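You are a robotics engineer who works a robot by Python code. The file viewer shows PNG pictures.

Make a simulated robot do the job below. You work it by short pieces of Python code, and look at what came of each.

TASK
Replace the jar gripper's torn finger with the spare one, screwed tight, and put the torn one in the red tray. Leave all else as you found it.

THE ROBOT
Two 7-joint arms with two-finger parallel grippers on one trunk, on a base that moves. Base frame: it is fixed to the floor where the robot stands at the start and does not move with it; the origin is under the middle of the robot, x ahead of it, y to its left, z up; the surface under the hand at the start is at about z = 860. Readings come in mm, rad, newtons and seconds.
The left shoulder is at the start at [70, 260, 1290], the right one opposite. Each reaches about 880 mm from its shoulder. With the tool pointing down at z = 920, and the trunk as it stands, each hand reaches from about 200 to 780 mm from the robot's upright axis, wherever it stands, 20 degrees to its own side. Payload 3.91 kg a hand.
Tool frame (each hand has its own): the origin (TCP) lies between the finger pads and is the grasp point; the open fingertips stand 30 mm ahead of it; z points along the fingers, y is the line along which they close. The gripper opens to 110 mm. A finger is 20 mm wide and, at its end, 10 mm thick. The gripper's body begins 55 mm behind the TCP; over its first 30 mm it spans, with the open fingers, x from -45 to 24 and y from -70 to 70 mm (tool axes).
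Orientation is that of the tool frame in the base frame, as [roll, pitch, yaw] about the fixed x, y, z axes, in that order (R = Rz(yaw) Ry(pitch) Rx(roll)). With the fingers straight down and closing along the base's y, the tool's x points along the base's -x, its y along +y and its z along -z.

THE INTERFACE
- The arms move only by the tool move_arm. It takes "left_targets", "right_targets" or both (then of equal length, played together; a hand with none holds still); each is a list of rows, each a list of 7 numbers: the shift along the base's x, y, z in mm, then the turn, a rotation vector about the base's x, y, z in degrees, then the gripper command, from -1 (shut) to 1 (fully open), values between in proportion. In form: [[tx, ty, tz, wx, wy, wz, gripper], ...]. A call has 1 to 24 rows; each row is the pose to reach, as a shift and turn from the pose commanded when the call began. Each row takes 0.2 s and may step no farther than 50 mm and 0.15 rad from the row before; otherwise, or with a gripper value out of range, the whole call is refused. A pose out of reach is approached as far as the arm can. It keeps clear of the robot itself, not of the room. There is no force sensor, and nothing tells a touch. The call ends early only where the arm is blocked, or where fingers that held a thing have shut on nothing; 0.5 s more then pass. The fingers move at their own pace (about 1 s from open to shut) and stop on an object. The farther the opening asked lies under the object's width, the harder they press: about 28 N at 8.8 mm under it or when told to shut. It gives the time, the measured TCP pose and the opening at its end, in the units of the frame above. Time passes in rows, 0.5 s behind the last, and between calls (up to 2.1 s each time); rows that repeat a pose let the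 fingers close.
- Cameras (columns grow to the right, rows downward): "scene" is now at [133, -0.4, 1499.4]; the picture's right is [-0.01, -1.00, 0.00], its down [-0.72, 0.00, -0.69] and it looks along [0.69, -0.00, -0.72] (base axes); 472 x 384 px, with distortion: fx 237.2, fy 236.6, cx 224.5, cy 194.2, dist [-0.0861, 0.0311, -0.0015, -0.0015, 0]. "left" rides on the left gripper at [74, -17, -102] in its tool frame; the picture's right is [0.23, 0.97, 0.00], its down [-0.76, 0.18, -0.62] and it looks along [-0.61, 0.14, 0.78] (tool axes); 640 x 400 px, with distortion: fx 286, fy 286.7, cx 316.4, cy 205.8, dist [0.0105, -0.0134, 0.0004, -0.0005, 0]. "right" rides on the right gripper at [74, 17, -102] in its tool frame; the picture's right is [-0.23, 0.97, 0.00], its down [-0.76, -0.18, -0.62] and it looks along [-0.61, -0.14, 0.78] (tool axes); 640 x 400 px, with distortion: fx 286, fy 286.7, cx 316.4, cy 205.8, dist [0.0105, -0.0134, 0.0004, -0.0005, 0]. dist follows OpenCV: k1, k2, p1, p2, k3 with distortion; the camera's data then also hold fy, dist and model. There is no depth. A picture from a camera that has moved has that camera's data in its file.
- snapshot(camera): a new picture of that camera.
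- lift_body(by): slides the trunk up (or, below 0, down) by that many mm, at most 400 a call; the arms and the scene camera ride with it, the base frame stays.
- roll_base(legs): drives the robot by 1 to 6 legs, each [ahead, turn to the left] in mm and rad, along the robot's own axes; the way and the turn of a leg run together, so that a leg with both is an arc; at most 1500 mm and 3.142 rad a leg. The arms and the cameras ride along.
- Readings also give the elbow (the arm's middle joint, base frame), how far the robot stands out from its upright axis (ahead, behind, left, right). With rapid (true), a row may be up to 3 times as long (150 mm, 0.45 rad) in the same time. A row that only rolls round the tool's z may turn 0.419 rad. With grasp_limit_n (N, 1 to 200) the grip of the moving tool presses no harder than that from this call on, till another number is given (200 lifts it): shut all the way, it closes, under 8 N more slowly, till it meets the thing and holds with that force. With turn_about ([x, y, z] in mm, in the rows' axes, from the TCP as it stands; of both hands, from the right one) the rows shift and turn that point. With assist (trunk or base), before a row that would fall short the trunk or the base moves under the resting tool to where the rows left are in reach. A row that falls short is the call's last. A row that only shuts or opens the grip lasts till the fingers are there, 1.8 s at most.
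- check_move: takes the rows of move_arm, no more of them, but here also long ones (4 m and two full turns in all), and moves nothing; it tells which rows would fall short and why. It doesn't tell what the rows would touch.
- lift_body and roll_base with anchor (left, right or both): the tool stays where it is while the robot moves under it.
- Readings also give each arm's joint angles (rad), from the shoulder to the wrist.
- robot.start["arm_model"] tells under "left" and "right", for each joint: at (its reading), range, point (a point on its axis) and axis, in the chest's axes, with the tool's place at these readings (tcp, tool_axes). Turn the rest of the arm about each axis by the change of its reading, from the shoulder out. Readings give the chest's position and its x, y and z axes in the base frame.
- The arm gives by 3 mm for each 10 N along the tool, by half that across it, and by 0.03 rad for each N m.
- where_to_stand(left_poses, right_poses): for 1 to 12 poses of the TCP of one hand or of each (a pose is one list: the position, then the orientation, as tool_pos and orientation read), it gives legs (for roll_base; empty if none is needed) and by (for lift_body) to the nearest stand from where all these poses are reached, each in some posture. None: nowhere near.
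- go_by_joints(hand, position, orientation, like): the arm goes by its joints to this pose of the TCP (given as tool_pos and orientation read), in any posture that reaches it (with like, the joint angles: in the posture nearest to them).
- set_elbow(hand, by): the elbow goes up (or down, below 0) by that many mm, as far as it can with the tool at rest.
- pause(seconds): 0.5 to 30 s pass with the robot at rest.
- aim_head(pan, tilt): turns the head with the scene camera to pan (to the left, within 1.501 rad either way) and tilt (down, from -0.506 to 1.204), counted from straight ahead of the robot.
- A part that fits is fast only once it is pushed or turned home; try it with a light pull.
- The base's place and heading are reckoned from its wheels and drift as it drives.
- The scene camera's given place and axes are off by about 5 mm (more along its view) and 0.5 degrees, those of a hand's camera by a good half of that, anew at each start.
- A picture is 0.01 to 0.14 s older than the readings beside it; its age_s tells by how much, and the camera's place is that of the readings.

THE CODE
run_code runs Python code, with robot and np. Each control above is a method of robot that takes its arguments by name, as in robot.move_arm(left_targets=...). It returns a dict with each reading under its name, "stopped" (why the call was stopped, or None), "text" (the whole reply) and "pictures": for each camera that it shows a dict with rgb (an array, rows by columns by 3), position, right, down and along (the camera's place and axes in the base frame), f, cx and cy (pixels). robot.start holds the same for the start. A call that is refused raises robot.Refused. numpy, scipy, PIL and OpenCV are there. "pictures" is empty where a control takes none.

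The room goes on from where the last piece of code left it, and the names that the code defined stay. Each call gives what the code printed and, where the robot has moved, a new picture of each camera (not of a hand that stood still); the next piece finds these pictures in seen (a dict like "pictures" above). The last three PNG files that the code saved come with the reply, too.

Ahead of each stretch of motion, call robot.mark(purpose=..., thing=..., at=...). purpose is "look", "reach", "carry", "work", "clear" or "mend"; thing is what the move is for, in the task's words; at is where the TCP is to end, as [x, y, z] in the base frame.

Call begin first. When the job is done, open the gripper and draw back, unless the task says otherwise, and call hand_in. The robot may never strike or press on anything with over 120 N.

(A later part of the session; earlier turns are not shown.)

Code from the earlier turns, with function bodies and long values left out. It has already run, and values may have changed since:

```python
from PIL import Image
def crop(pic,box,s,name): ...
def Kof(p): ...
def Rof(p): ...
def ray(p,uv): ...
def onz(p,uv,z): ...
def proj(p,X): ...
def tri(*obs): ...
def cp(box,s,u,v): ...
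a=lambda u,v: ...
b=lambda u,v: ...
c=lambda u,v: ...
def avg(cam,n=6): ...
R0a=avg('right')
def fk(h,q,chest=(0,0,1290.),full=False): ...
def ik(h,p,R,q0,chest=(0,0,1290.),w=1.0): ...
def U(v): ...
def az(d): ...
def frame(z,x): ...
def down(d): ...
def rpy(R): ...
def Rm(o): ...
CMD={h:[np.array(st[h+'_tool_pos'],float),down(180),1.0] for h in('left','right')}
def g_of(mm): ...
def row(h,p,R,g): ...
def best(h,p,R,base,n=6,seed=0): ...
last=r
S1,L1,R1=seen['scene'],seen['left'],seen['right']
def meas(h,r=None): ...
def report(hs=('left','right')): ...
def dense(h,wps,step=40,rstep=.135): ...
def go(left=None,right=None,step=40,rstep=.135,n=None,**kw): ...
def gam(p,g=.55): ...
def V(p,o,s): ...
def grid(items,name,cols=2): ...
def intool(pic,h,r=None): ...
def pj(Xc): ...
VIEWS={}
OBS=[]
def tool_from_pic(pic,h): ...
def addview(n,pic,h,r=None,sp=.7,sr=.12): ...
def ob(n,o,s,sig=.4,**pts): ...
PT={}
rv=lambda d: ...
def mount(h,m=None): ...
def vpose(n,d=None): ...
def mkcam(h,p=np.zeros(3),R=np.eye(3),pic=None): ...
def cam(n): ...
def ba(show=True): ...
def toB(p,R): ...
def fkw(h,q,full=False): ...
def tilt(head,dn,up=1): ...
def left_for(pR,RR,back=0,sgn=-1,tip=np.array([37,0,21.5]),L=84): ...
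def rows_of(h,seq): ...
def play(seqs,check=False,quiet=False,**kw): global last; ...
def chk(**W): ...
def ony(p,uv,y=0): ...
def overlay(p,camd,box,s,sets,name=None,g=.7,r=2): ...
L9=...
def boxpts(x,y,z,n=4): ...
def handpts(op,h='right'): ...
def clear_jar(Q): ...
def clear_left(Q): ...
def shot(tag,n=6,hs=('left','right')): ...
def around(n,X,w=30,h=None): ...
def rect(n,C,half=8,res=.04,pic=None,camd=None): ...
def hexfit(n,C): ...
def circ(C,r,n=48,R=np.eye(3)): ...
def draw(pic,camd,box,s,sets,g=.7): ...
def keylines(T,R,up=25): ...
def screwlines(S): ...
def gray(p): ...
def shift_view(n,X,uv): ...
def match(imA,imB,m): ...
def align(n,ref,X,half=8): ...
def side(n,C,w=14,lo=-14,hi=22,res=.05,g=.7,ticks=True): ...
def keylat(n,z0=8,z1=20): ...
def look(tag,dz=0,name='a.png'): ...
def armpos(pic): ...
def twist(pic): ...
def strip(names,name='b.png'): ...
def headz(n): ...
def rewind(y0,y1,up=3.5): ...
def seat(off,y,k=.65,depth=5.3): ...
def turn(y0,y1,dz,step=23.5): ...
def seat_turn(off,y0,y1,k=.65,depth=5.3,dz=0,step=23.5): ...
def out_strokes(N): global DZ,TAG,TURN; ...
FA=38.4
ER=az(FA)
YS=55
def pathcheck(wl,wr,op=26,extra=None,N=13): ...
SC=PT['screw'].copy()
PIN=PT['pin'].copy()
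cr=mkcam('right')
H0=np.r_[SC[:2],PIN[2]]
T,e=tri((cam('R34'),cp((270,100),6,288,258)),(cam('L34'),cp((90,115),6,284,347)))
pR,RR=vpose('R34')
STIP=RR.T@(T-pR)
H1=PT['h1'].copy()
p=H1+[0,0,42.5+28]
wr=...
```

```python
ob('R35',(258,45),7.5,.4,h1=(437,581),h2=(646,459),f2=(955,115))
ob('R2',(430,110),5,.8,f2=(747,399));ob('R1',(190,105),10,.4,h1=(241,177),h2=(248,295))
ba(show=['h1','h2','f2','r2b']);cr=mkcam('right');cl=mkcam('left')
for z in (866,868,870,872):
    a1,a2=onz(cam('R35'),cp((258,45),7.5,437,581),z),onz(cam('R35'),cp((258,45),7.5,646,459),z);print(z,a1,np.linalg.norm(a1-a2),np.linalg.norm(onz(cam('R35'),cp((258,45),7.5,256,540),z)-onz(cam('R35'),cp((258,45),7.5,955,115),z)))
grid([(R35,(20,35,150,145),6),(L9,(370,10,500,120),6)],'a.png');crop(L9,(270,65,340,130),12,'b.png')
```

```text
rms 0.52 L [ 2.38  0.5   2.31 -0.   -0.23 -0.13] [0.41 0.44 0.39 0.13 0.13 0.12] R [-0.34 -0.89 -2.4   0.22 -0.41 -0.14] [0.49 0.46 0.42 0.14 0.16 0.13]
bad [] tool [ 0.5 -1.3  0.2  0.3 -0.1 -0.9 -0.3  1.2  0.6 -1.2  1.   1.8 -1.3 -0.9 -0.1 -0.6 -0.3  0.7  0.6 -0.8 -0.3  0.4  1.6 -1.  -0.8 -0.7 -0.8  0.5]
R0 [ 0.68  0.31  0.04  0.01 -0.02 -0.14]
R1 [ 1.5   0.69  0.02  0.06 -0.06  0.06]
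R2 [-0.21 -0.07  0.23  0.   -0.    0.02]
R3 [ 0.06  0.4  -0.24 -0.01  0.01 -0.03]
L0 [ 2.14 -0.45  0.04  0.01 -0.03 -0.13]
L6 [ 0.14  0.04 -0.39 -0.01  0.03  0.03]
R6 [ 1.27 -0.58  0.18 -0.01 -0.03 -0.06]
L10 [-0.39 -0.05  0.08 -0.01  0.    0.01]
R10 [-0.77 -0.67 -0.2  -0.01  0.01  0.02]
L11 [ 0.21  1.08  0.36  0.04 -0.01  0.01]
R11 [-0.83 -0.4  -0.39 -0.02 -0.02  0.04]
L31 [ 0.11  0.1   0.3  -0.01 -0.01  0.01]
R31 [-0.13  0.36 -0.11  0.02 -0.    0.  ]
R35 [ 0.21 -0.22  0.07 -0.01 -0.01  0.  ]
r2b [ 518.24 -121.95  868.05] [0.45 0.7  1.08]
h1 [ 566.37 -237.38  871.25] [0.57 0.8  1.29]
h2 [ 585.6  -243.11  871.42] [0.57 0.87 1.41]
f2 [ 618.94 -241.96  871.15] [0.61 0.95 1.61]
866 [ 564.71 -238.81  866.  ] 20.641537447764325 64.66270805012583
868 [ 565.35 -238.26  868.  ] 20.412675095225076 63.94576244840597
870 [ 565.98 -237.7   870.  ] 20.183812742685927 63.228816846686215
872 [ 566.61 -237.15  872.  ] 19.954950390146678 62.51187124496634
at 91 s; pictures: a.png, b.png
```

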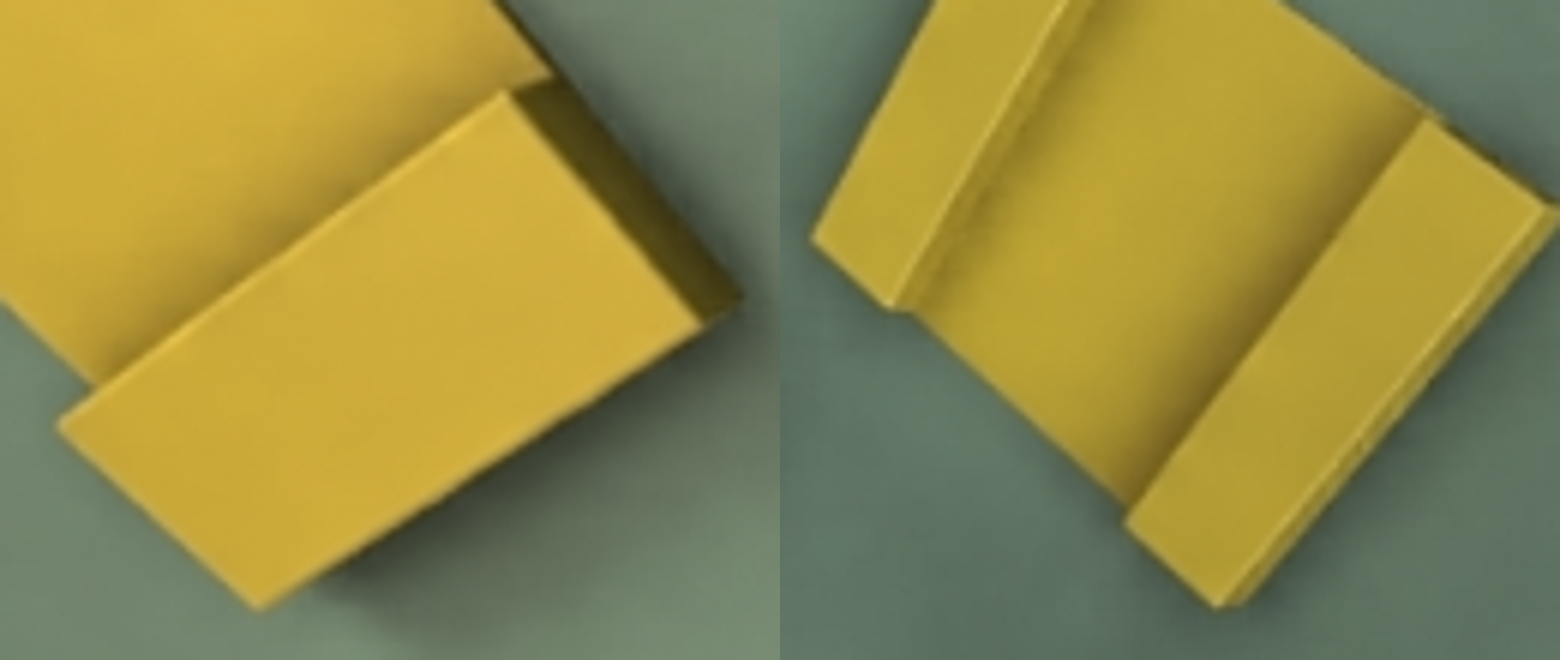

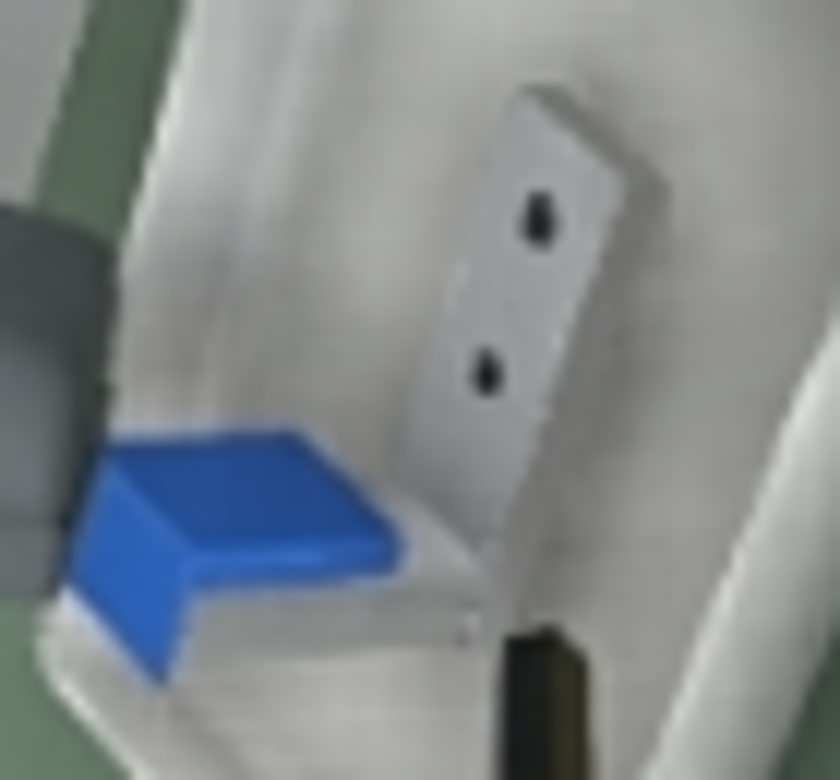

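```python
ob('R35',(20,35),6,.5,r2b=(502,90),r2c=(705,326),r2d=(259,613),r2a=(54,425),flb=(556,75))
ob('L9',(370,10),6,.5,r2c=(29,238),r2b=(110,308),r1c=(343,523),r1b=(438,609),r1a=(764,207),r1d=(646,117))
ob('L9',(270,65),12,.4,h1=(539,219),h2=(487,373))
ba(show=['h1','h2','f2','r2b','flb']);cr=mkcam('right');cl=mkcam('left');H1=PT['h1'].copy();H2=PT['h2'].copy()
pR,RR=vpose('R35');off=pR+RR@STIP-H1;print(off)
p=CMD['right'][0]-off+[0,0,4]
robot.mark(purpose='carry',thing='screw',at=p.tolist())
go(right=[(p,down(YS),-1)],step=9)
def rlook(tag):
    shot(tag,5,('right',));n='R%d'%tag;VIEWS[n]['d']=VIEWS['R35']['d'].copy();print(align(n,'R35',H2));pR,RR=vpose(n);T=pR+RR@STIP;print(VIEWS[n]['d'],'tip-hole',T-H1)
    Image.fromarray(np.hstack([draw(VIEWS[n]['pic'],cam(n),(285,105,365,180),8,s_) for s_ in([],[[circ(H1,3.2),circ(H2,3)],[circ(T,2.4)]])])).save('a.png');return T-H1
off=rlook(36)
```

```text
rms 0.52 L [ 2.42  0.3   2.27 -0.05 -0.23 -0.18] [0.39 0.41 0.37 0.12 0.12 0.11] R [-0.27 -0.91 -2.41  0.18 -0.44 -0.09] [0.47 0.42 0.41 0.12 0.16 0.11]
bad [] tool [ 0.5 -1.1  0.3  0.4 -0.2 -1.1 -0.3  1.   0.6 -1.1  1.1  1.8 -1.3 -0.9  0.1 -0.7 -0.3  0.7  0.5 -0.7 -0.4  0.4  1.7 -1.  -0.7 -0.6 -0.9  0.5]
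R0 [ 0.64  0.23  0.02  0.01 -0.02 -0.15]
R1 [ 1.51  0.52  0.01  0.05 -0.06  0.07]
R2 [-0.19 -0.04  0.34 -0.01 -0.    0.03]
R3 [ 0.09  0.34 -0.17 -0.01  0.01 -0.03]
L0 [ 2.07 -0.68  0.08  0.   -0.02 -0.14]
L6 [ 0.2  -0.12 -0.25 -0.04  0.03  0.02]
R6 [ 1.35 -0.58  0.2  -0.01 -0.04 -0.06]
L9 [-0.19  0.32 -0.21  0.06  0.02  0.03]
L10 [-0.36 -0.02  0.09 -0.01  0.   -0.  ]
R10 [-0.84 -0.68 -0.23 -0.01  0.01  0.04]
L11 [ 0.26  1.02  0.35  0.04 -0.01  0.  ]
R11 [-0.92 -0.42 -0.43 -0.02 -0.02  0.04]
L31 [ 0.07  0.03  0.35 -0.01 -0.01  0.  ]
R31 [-0.14  0.35 -0.1   0.02 -0.    0.01]
R35 [ 0.37 -0.17 -0.03 -0.03 -0.03 -0.06]
r2b [ 518.13 -122.04  868.32] [0.42 0.51 0.79]
flb [ 518.14 -122.68  860.51] [0.44 0.53 0.84]
h1 [ 566.47 -237.49  870.93] [0.52 0.78 1.14]
h2 [ 585.73 -243.26  871.12] [0.52 0.83 1.23]
f2 [ 619.12 -242.04  871.3 ] [0.58 0.92 1.52]
[ 1.16 -0.35 29.23]
right pos [ 565.4 -239.6  916.1] err [-0.   -1.72  0.1 ] rot err deg [-0.01  0.19 -0.05] open 8.5 q [ 1.67  0.69 -2.16  2.01 -1.05 -0.15 -1.17]
chest [97.6, 4.5, 1287.9] t 91.7 stopped None
0.98
[-0.12  0.04  0.01 -0.03 -0.03 -0.06] tip-hole [-0.62 -0.6   3.91]
at 92 s; pictures: scene, right, a.png
```

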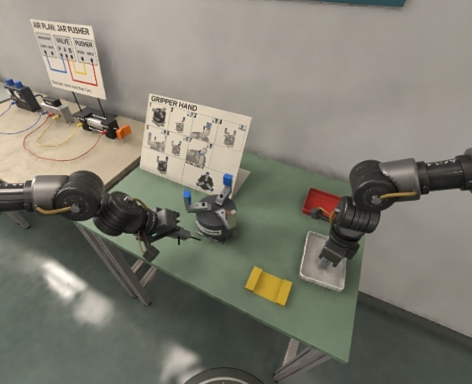

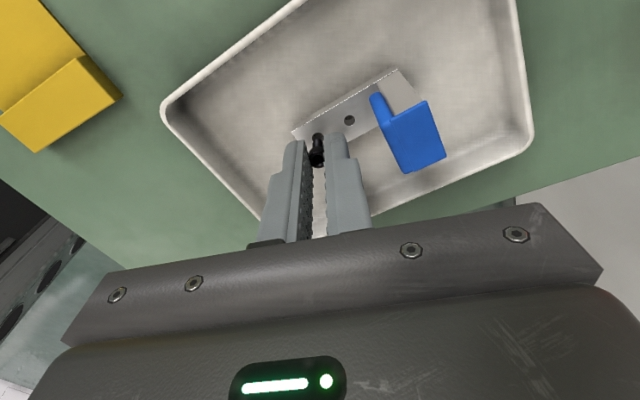

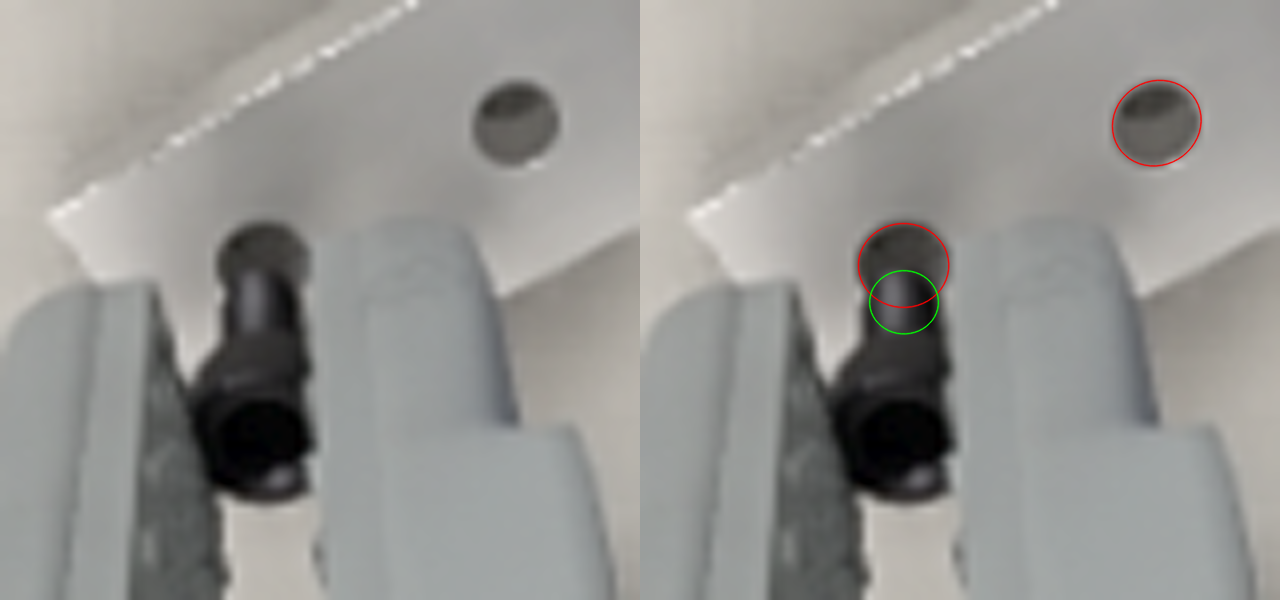

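```python
p=CMD['right'][0]+[.5,.45,0]
robot.mark(purpose='carry',thing='screw',at=(p+[0,0,-11.5]).tolist())
play({'right':[(p+[0,0,z],down(YS),-1) for z in (-1,-3,-5,-7)]});off=rlook(37)
```

```text
right pos [ 564.7 -238.8  908. ] err [-1.2  -1.37 -1.  ] rot err deg [-0.01  0.19 -0.05] open 8.5 q [ 1.65  0.68 -2.16  2.   -1.04 -0.16 -1.18]
chest [97.6, 4.9, 1287.9] t 92.7 stopped None
0.82
[ 0.36 -0.08 -0.06 -0.03 -0.03 -0.06] tip-hole [ 0.33 -0.73 -4.78]
at 93 s; pictures: scene, right, a.png
```

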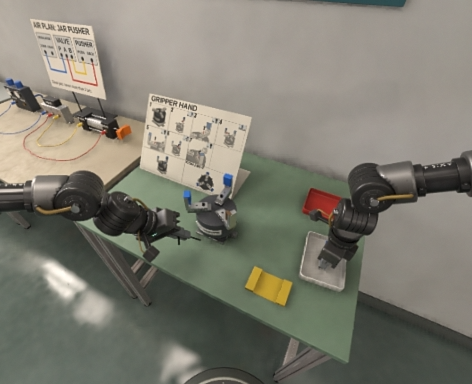

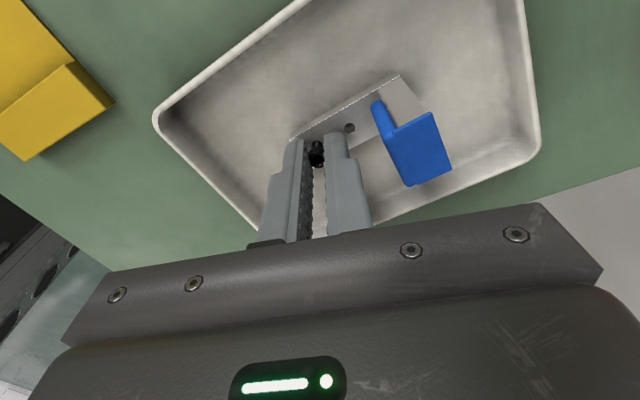

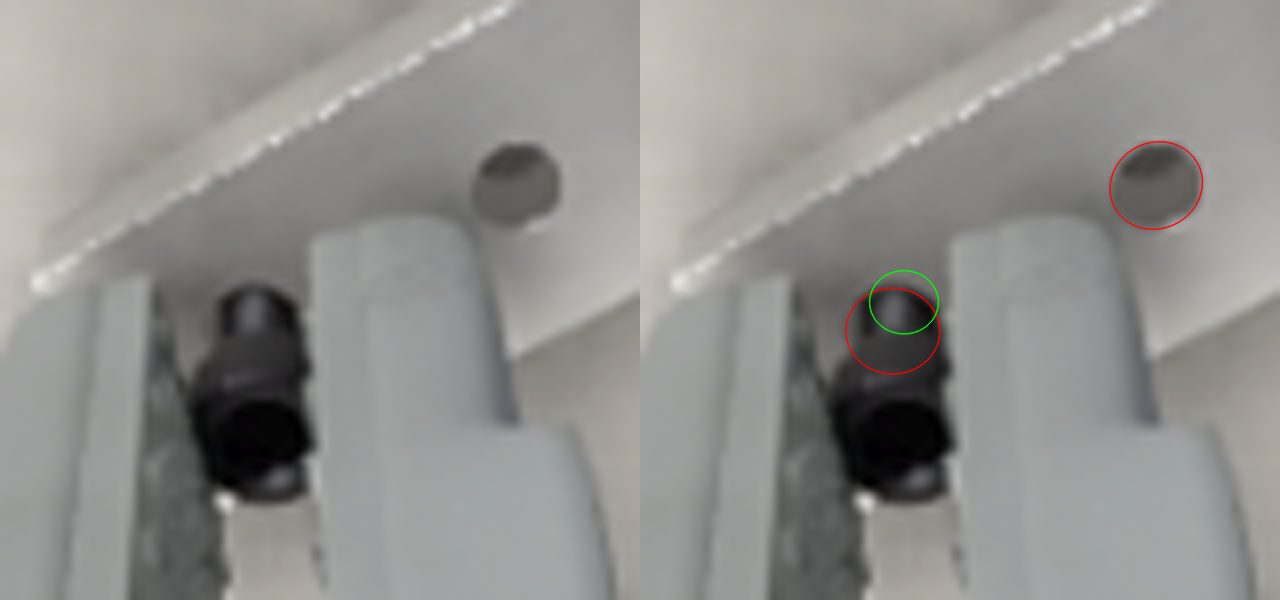

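```python
p=CMD['right'][0]+[-.2,.4,-3.3]
play({'right':[(p,down(YS),-1)]},quiet=True)
robot.mark(purpose='clear',thing='screw',at=(p+[0,0,60]).tolist())
play({'right':[(p,down(YS),g_of(17))]+[(p+[0,0,z],down(YS),g_of(17)) for z in (10,32,60)]});shot(38,4,('right',));crop(gam(R38,.8),(258,35,418,165),6,'a.png')
```

```text
right pos [ 564.2 -238.1  967. ] err [-1.5  -1.07  1.3 ] rot err deg [ 0.02  0.03 -0.05] open 16.7 q [ 1.78  0.71 -2.14  2.09 -1.12 -0.06 -1.11]
chest [97.8, 4.2, 1289.3] t 95.0 stopped None
at 95 s; pictures: scene, right, a.png
```

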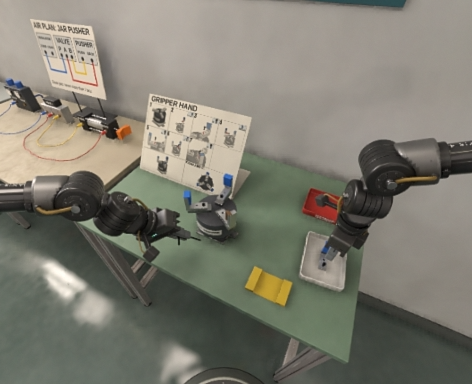

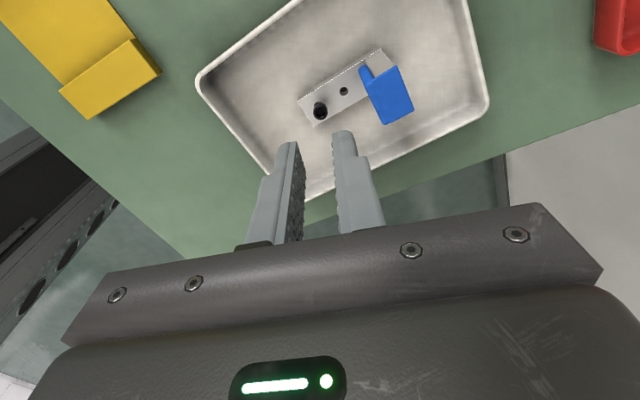

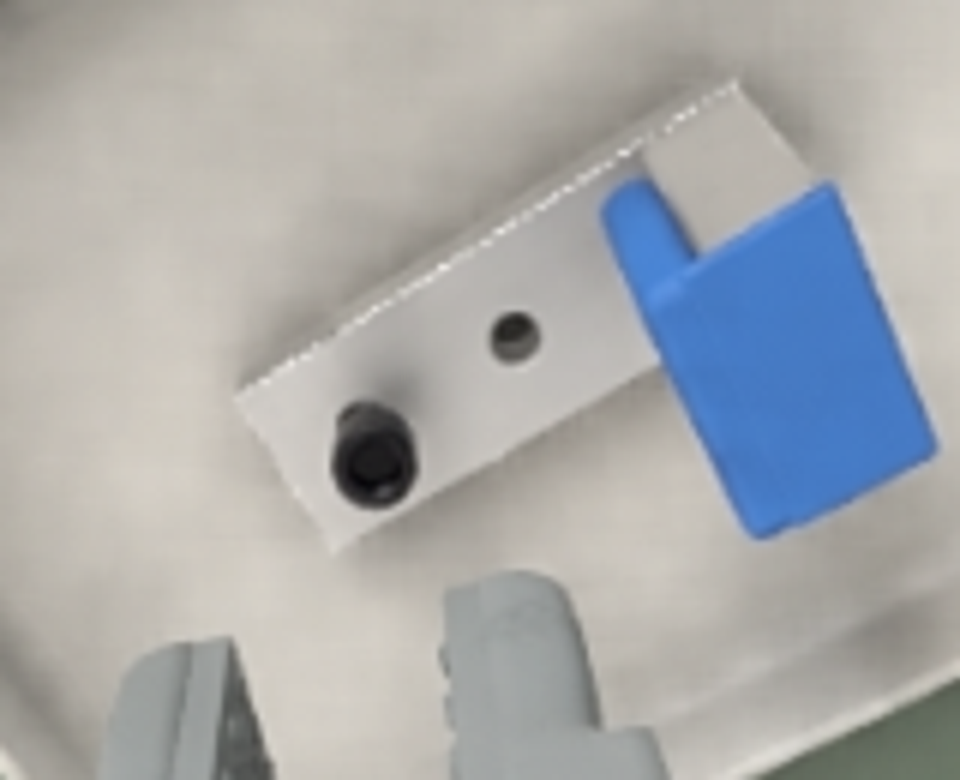

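```python
SC=PT['screw'].copy();PIN=PT['pin'].copy();H0=np.r_[SC[:2],PIN[2]]
GP=np.r_[(SC-ER*44)[:2],1016.];p=GP+[.6,.7,0]
wr=[([575,-120,1030],down(48),g_of(36)),([603,15,1072],down(FA),g_of(50)),(p+[0,0,45],down(FA),g_of(50)),(p,down(FA),g_of(50))]
robot.mark(purpose='reach',thing='torn finger',at=p.tolist())
if go(right=wr,step=24,check=True):
    go(right=wr,step=24);shot(39)
    for n,ref in(('L39','L31'),('R39','R31')): VIEWS[n]['d']=VIEWS[ref]['d'].copy()
    print(align('R39','R31',PIN));pR,RR=vpose('R39');print(VIEWS['R39']['d'],RR.T@(GP-pR),proj(cam('R39'),[H0,PIN]))
```

```text
15 rows: every row is in reach
right pos [ 621.1   32.3 1018.4] err [ 1.41 -2.57  2.4 ] rot err deg [-0.07 -0.06  0.05] open 50.9 q [ 1.8   0.01 -1.98  1.52 -1.18  0.24 -0.62]
chest [97.7, 4.3, 1289.6] t 98.6 stopped None
0.93
[ 0.26  0.73 -0.27  0.02 -0.    0.01] [-0.82 -2.72  1.8 ] [[291.67  60.97]
 [302.54 102.25]]
at 99 s; pictures: scene, right
```

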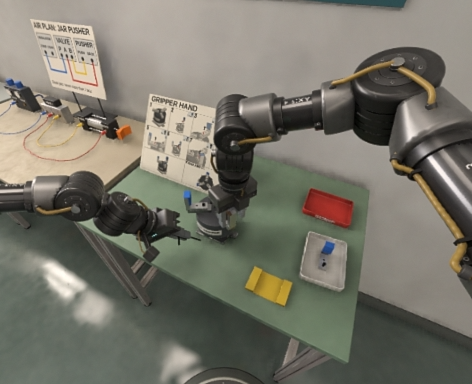

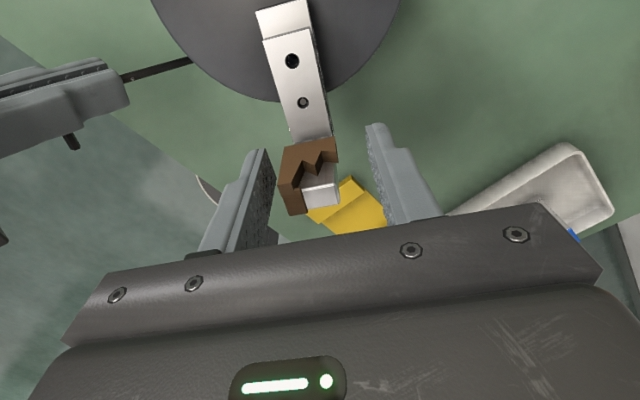

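```python
p=CMD['right'][0]+down(FA)@[-.5,-2.5,1.]
robot.mark(purpose='reach',thing='torn finger',at=p.tolist())
play({'right':[(p,down(FA),g_of(40)),(p,down(FA),-1)]},grasp_limit_n=18);shot(40)
for n,ref in(('L40','L31'),('R40','R39')): VIEWS[n]['d']=VIEWS[ref]['d'].copy()
print(align('R40','R39',PIN));pR,RR=vpose('R40');print(VIEWS['R40']['d'],RR.T@(GP-pR))
grid([(gam(R39,.8),(220,0,400,240),3.5),(gam(R40,.8),(220,0,400,240),3.5)],'a.png');crop(gam(L40,.7),(0,50,220,220),5,'b.png')
```

```text
right pos [ 619.2   34.5 1015.3] err [ 1.45 -2.02  0.3 ] rot err deg [-0.14  0.03  0.05] open 25.7 q [ 1.79  0.   -1.98  1.52 -1.18  0.24 -0.62]
chest [97.8, 4.1, 1289.6] t 99.9 stopped None
0.98
[-1.05  0.54  0.17  0.02 -0.    0.01] [-0.51  0.78 -0.54]
at 100 s; pictures: scene, right, a.png, b.png
```

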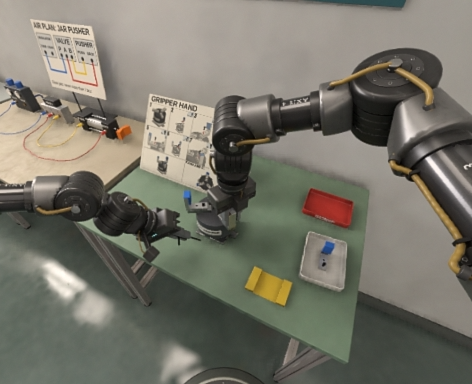

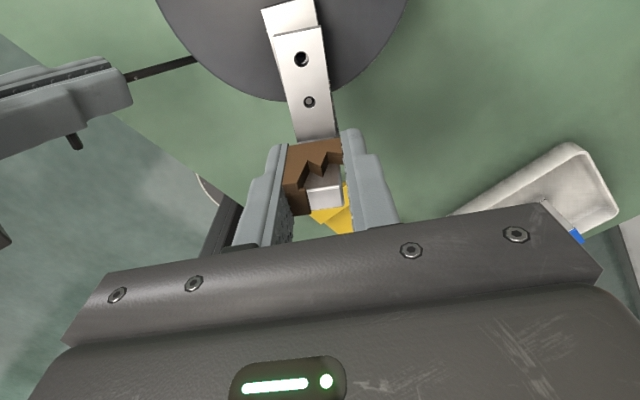

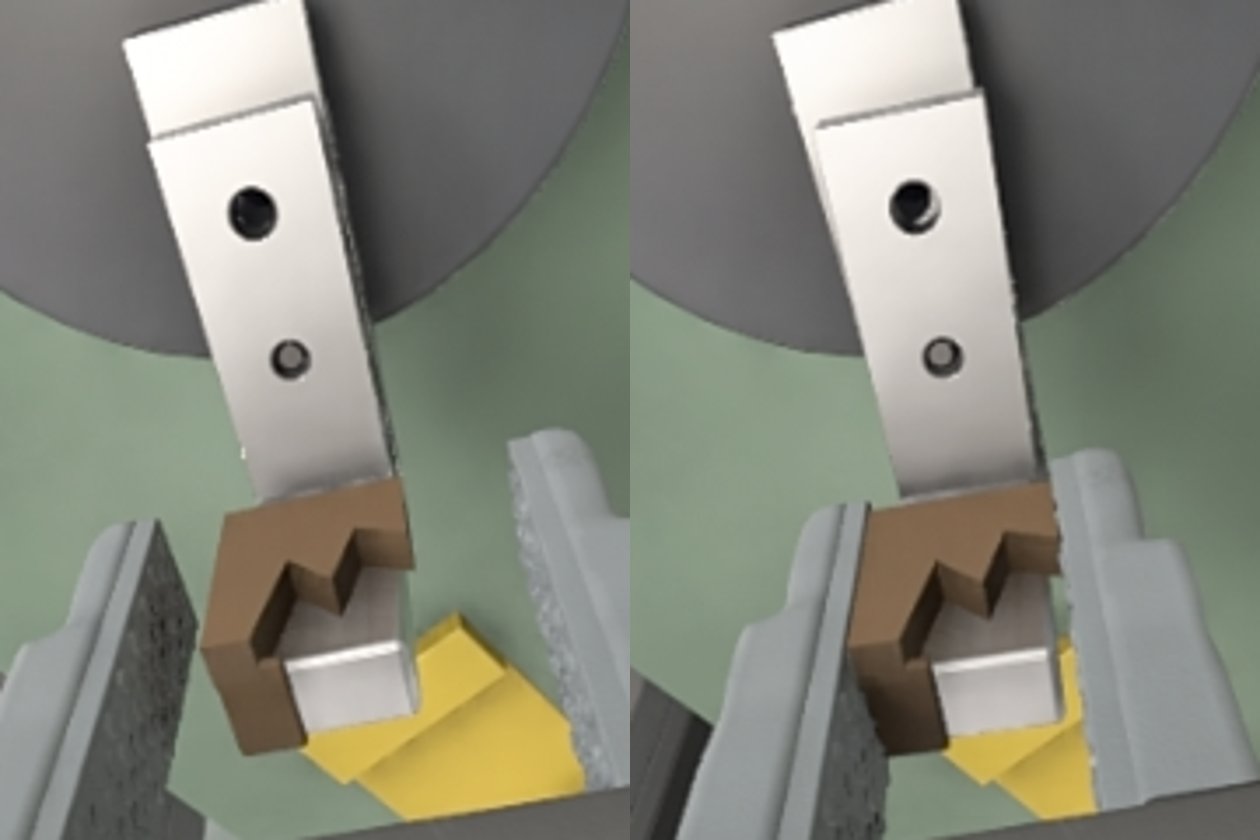

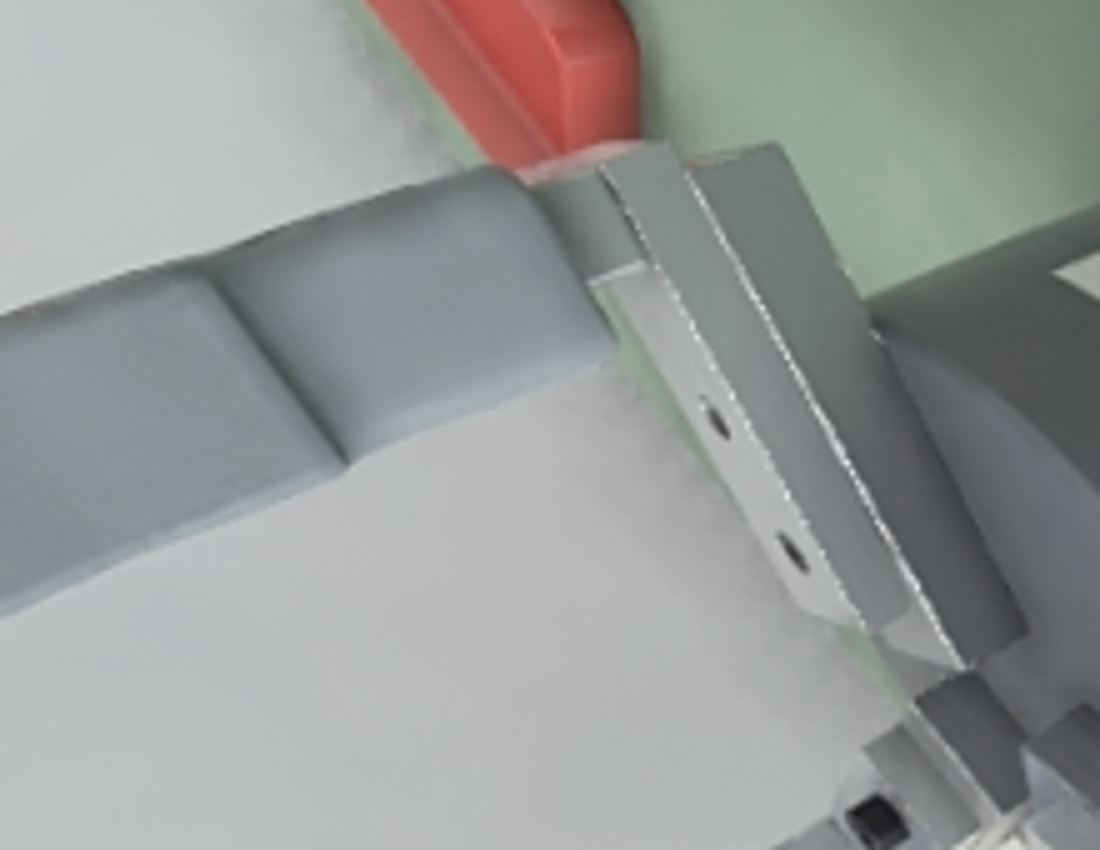

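```python
p=CMD['right'][0].copy()
robot.mark(purpose='carry',thing='torn finger',at=(p+[0,0,30]).tolist())
play({'right':[(p+[0,0,z],down(FA),-1) for z in (2,5,9,17,30)]},grasp_limit_n=200);shot(41)
for n,ref in(('L41','L31'),('R41','R39')): VIEWS[n]['d']=VIEWS[ref]['d'].copy()
crop(gam(R41,.8),(220,0,400,240),3.5,'a.png');crop(gam(L41,.7),(60,60,220,210),7,'b.png')
Sx=avg('scene');crop(Sx,(290,180,370,300),8,'c.png')
```

```text
right pos [ 616.5   36.6 1044.8] err [-1.25  0.08 -0.2 ] rot err deg [-0.14  0.03  0.05] open 25.3 q [ 1.84  0.01 -1.95  1.54 -1.21  0.28 -0.61]
chest [97.6, 4.1, 1289.6] t 101.3 stopped None
at 101 s; pictures: scene, right, a.png, b.png, c.png
```

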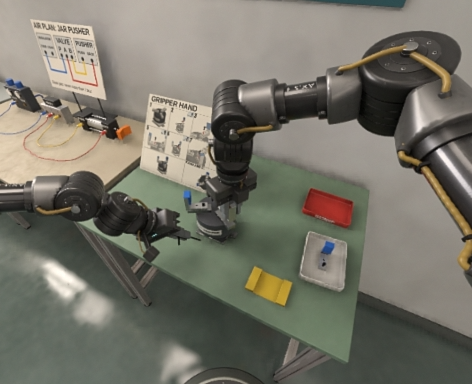

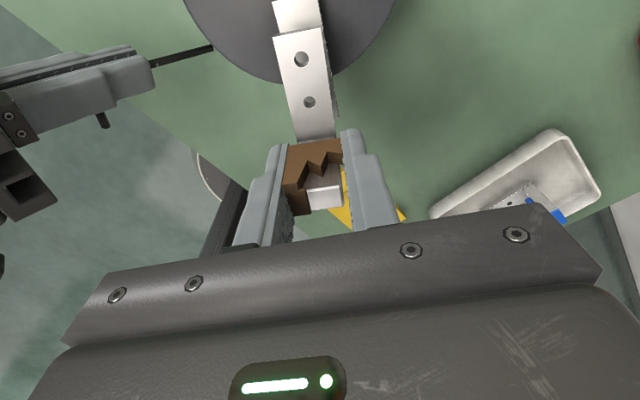

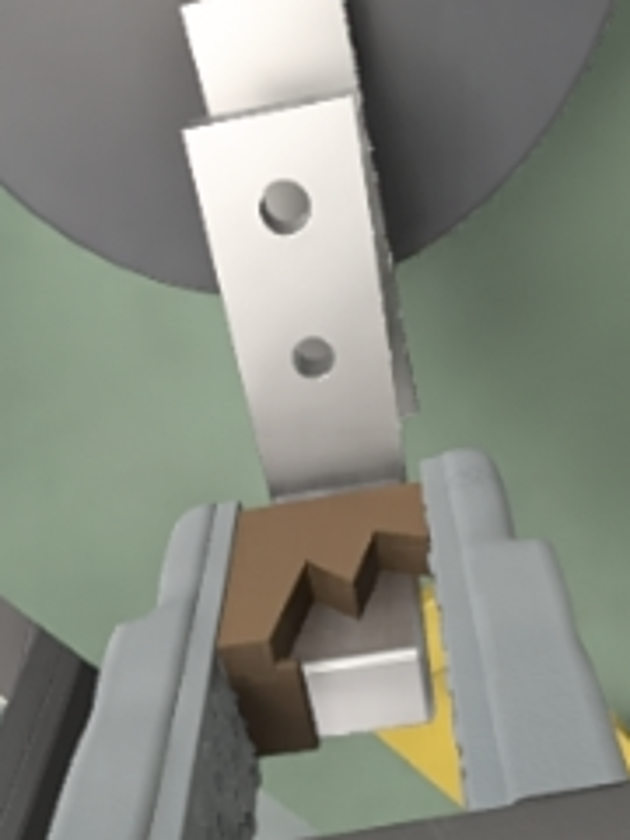

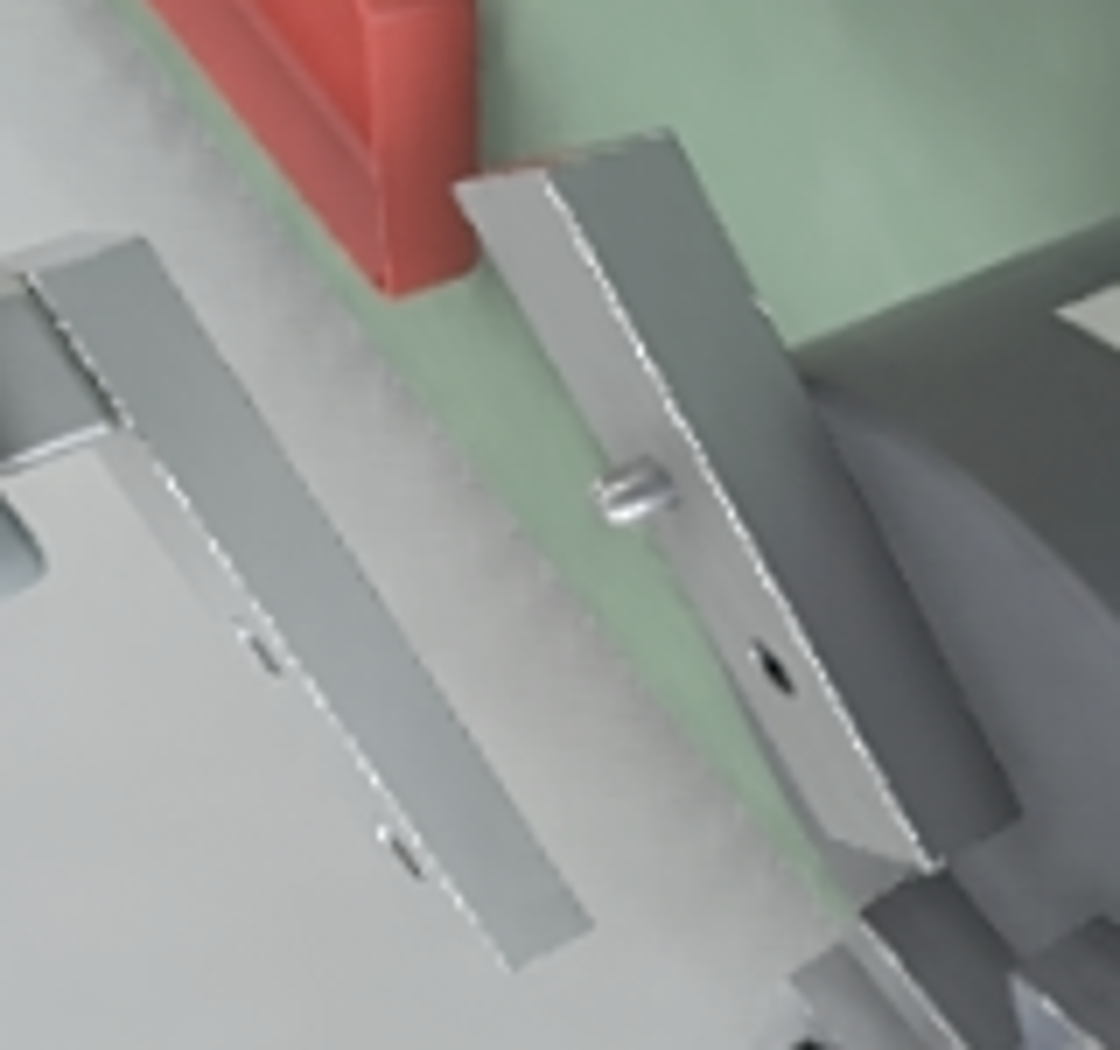

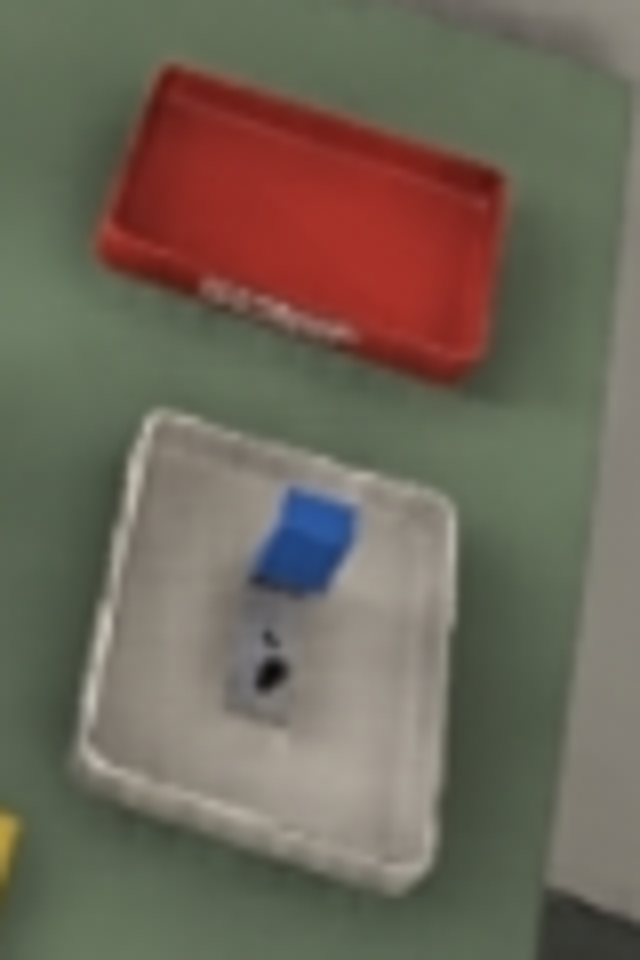

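```python
cs=[onz(Sx,cp((290,180),8,*q),884) for q in [(97,235),(165,62),(510,168),(483,368)]];print(cs,np.mean(cs,0),onz(Sx,cp((290,180),8,271,638),871),H2)
RC=np.mean(cs,0)-(onz(Sx,cp((290,180),8,271,638),871)-H2);print(RC)
YR=95;PRD=np.r_[(RC-az(YR)*20)[:2]+[-4,0],912.5]
wr=[([622,-40,1050],down(45),-1),(PRD+[-15,25,80],down(88),-1),(PRD+[0,0,55],down(YR),-1),(PRD+[0,0,36],down(YR),-1)]
print(chk(right=wr+[(PRD,down(YR),-1)]))
robot.mark(purpose='carry',thing='torn finger',at=PRD.tolist())
if go(right=wr,step=28,check=True):
    go(right=wr,step=28);shot(42);VIEWS['L42']['d']=VIEWS['L31']['d'].copy();crop(gam(L42,.7),(100,60,220,210),8,'b.png')
```

```text
[array([ 769.11, -196.29,  884.  ]), array([ 879.37, -242.3 ,  884.  ]), array([ 825.47, -389.91,  884.  ]), array([ 711.  , -347.31,  884.  ])] [ 796.24 -293.95  884.  ] [ 588.27 -241.82  871.  ] [ 585.73 -243.26  871.12]
[ 793.71 -295.4   884.12]
every row is in reach
16 rows: every row is in reach
right pos [ 790.7 -317.4  950.4] err [-0.75 -2.08  1.9 ] rot err deg [-0.17 -0.05  0.05] open 25.3 q [ 1.64  0.42 -2.29  0.86 -1.06  0.48 -2.59]
chest [97.1, 4.0, 1289.9] t 105.2 stopped None
at 105 s; pictures: scene, right, b.png
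```

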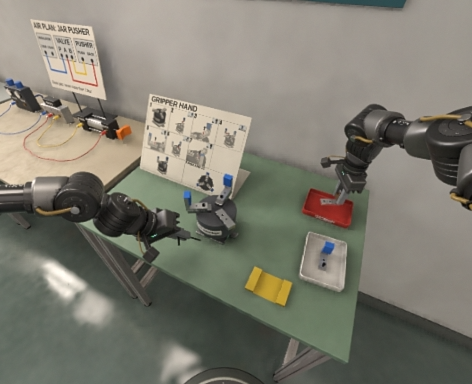

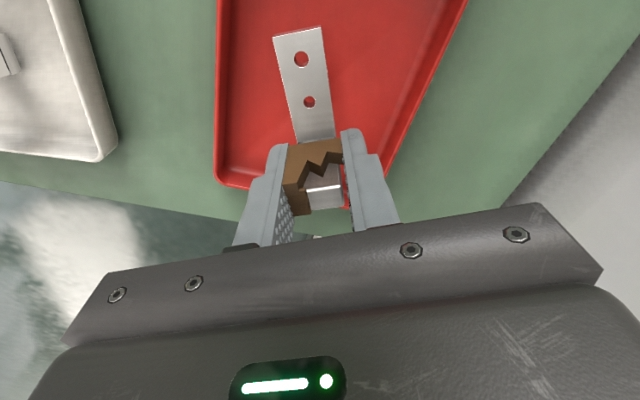

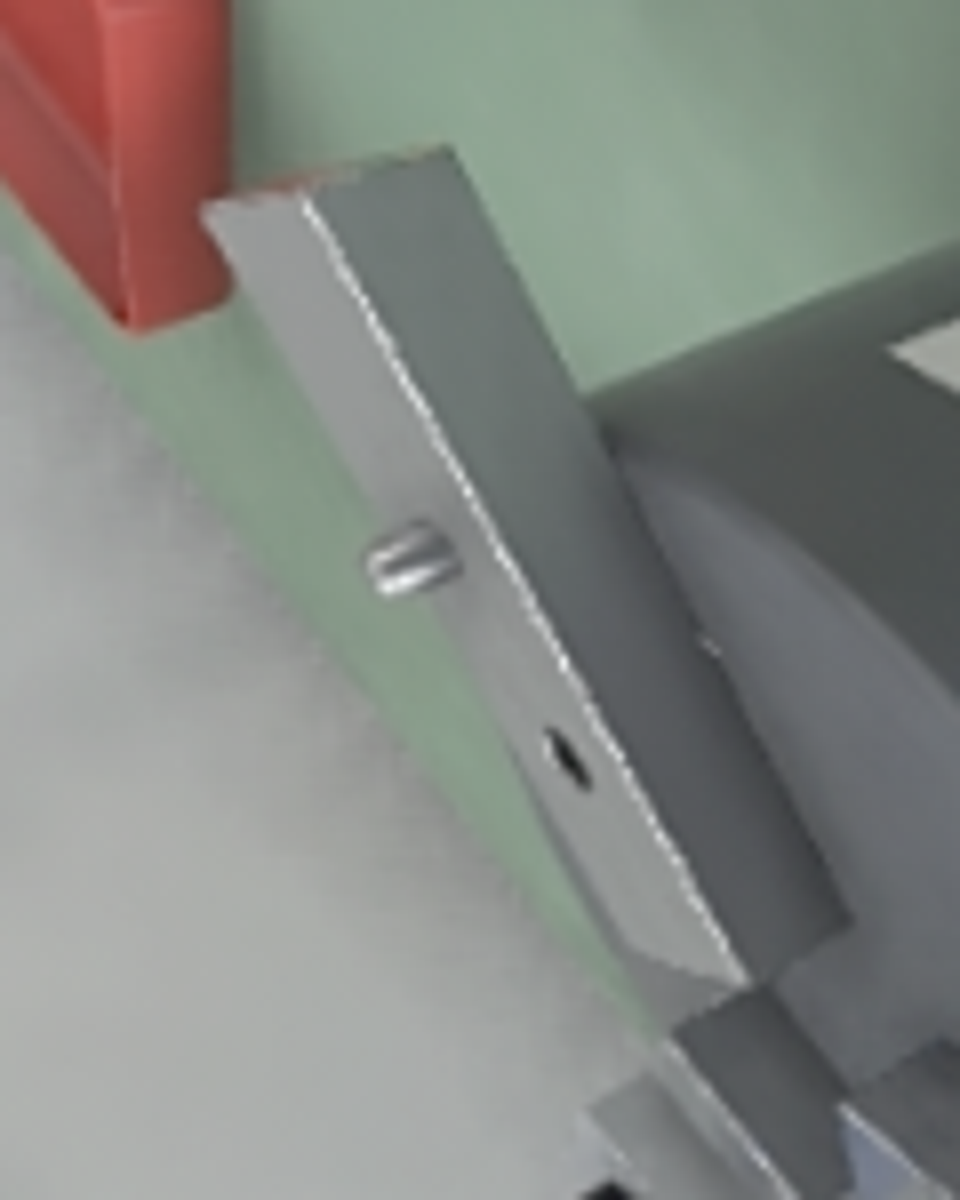

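```python
robot.mark(purpose='carry',thing='torn finger',at=PRD.tolist())
play({'right':[(PRD+[0,0,z],down(YR),-1) for z in (20,8,2,-1.5)]})
robot.mark(purpose='clear',thing='torn finger',at=(PRD+[0,0,65]).tolist())
p=CMD['right'][0].copy()
play({'right':[(p,down(YR),g_of(44))]+[(p+[0,0,z],down(YR),g_of(44)) for z in (15,40,67)]})
VIEWS['R38']['d']=VIEWS['R35']['d'].copy();c38=cam('R38')
f1,f2,hh=[onz(c38,cp((258,35),6,*q),871) for q in [(235,400),(738,80),(515,337)]];SA=np.degrees(np.arctan2(*(f1-f2)[1::-1]));print(SA,hh,H2,np.degrees(np.arctan2(*(H1-H2)[1::-1])))
SG=np.r_[(H2-az(163.3)*23.5)[:2],912.5];print(SG)
print(chk(right=[(SG+[60,-20,70],down(130),0),(SG+[0,0,60],down(163.3),0),(SG,down(163.3),0)]))
print(ik('right',*toB(SG,down(163.3)),np.array([1.65,.68,-2.16,1.9,-1.04,-.1,-2.9])))
```

```text
right pos [ 792.  -315.1  912.8] err [0.55 0.22 1.8 ] rot err deg [-0.05 -0.04 -0.06] open 25.3 q [ 1.56  0.39 -2.3   0.78 -1.    0.48 -2.59]
chest [96.8, 3.8, 1290.1] t 106.4 stopped None
right pos [ 792.6 -316.2  979.3] err [ 1.15 -0.88  1.3 ] rot err deg [-0.05 -0.04 -0.06] open 44.6 q [ 1.7   0.43 -2.29  0.89 -1.09  0.5  -2.59]
chest [97.3, 3.8, 1290.0] t 108.1 stopped None
163.388373809616 [ 585.79 -243.09  871.  ] [ 585.73 -243.26  871.12] 163.32245092582912
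[ 608.24 -250.01  912.5 ]
right hand would fall short: row 21, 22, 23, 24 (row 21: joint 3, 7 at its end (1 is at the shoulder); short by 9.0 mm and 0.052 rad; another posture of the arm reaches the last pose; with assist the robot looks for a place from which the rows are in reach)
(array([ 1.86,  0.48, -2.57,  1.9 , -0.71, -0.01, -3.  ]), np.float64(17.203685575995873))
at 108 s; pictures: scene, right
```

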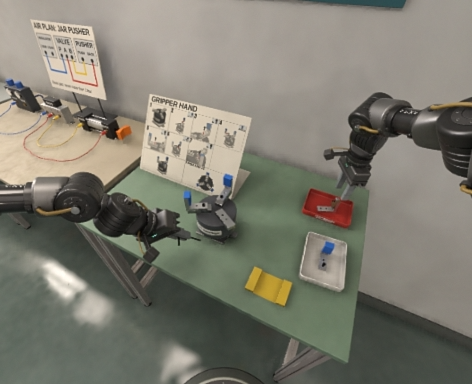

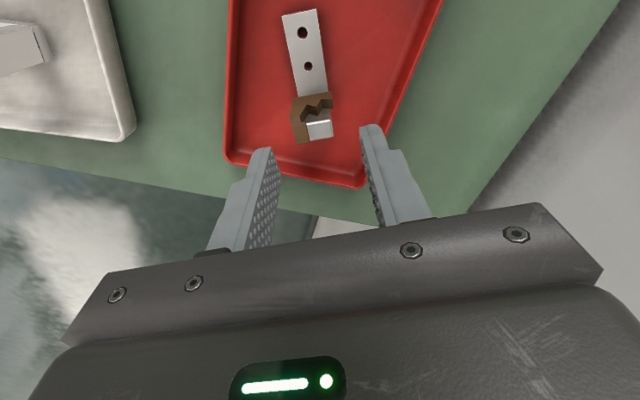

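```python
YG=73.35;p=SG+[.3,1.0,0]
wr=[(SG+[25,-8,72],down(YG),g_of(34)),(p+[0,0,48],down(YG),g_of(34)),(p+[0,0,12],down(YG),g_of(34))]
print(chk(right=wr+[(p,down(YG),0),(p+[0,0,100],down(50),0),(GP+[0,0,30],down(FA-90),0),(GP,down(FA-90),0)]))
robot.mark(purpose='reach',thing='spare finger',at=p.tolist())
at,n=dense('right',wr,24);seq=[at((i+1)/n) for i in range(n)]+[(p,down(YG),g_of(34))]
if play({'right':seq},check=True):
    play({'right':seq});shot(43,5,('right',));VIEWS['R43']['d']=VIEWS['R35']['d'].copy()
    def footlines(Pn,yaw,R=None):
        B=np.array([az(yaw),az(yaw+90),[0,0,1]]).T if R is None else R
        top=np.array([[31,11,0],[31,-11,0],[-31.5,-11,0],[-31.5,11,0],[31,11,0]])
        return [Pn+top@B.T,Pn+(top-[0,0,8])@B.T,circ(Pn,3,R=B),circ(Pn+B@[20,0,0],3.2,R=B)]
    Image.fromarray(np.vstack([draw(R43,cam('R43'),(190,110,420,260),5,s_) for s_ in([],[footlines(H2,163.35)])])).save('a.png')
```

```text
every row is in reach
11 rows: every row is in reach
right pos [ 608.7 -251.3  913.8] err [ 0.16 -2.29  1.3 ] rot err deg [-0.23  0.03 -0.24] open 35.6 q [ 1.59  0.7  -2.04  1.83 -1.13 -0.1  -1.65]
chest [97.2, 3.8, 1290.1] t 110.8 stopped None
at 111 s; pictures: scene, right, a.png
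```

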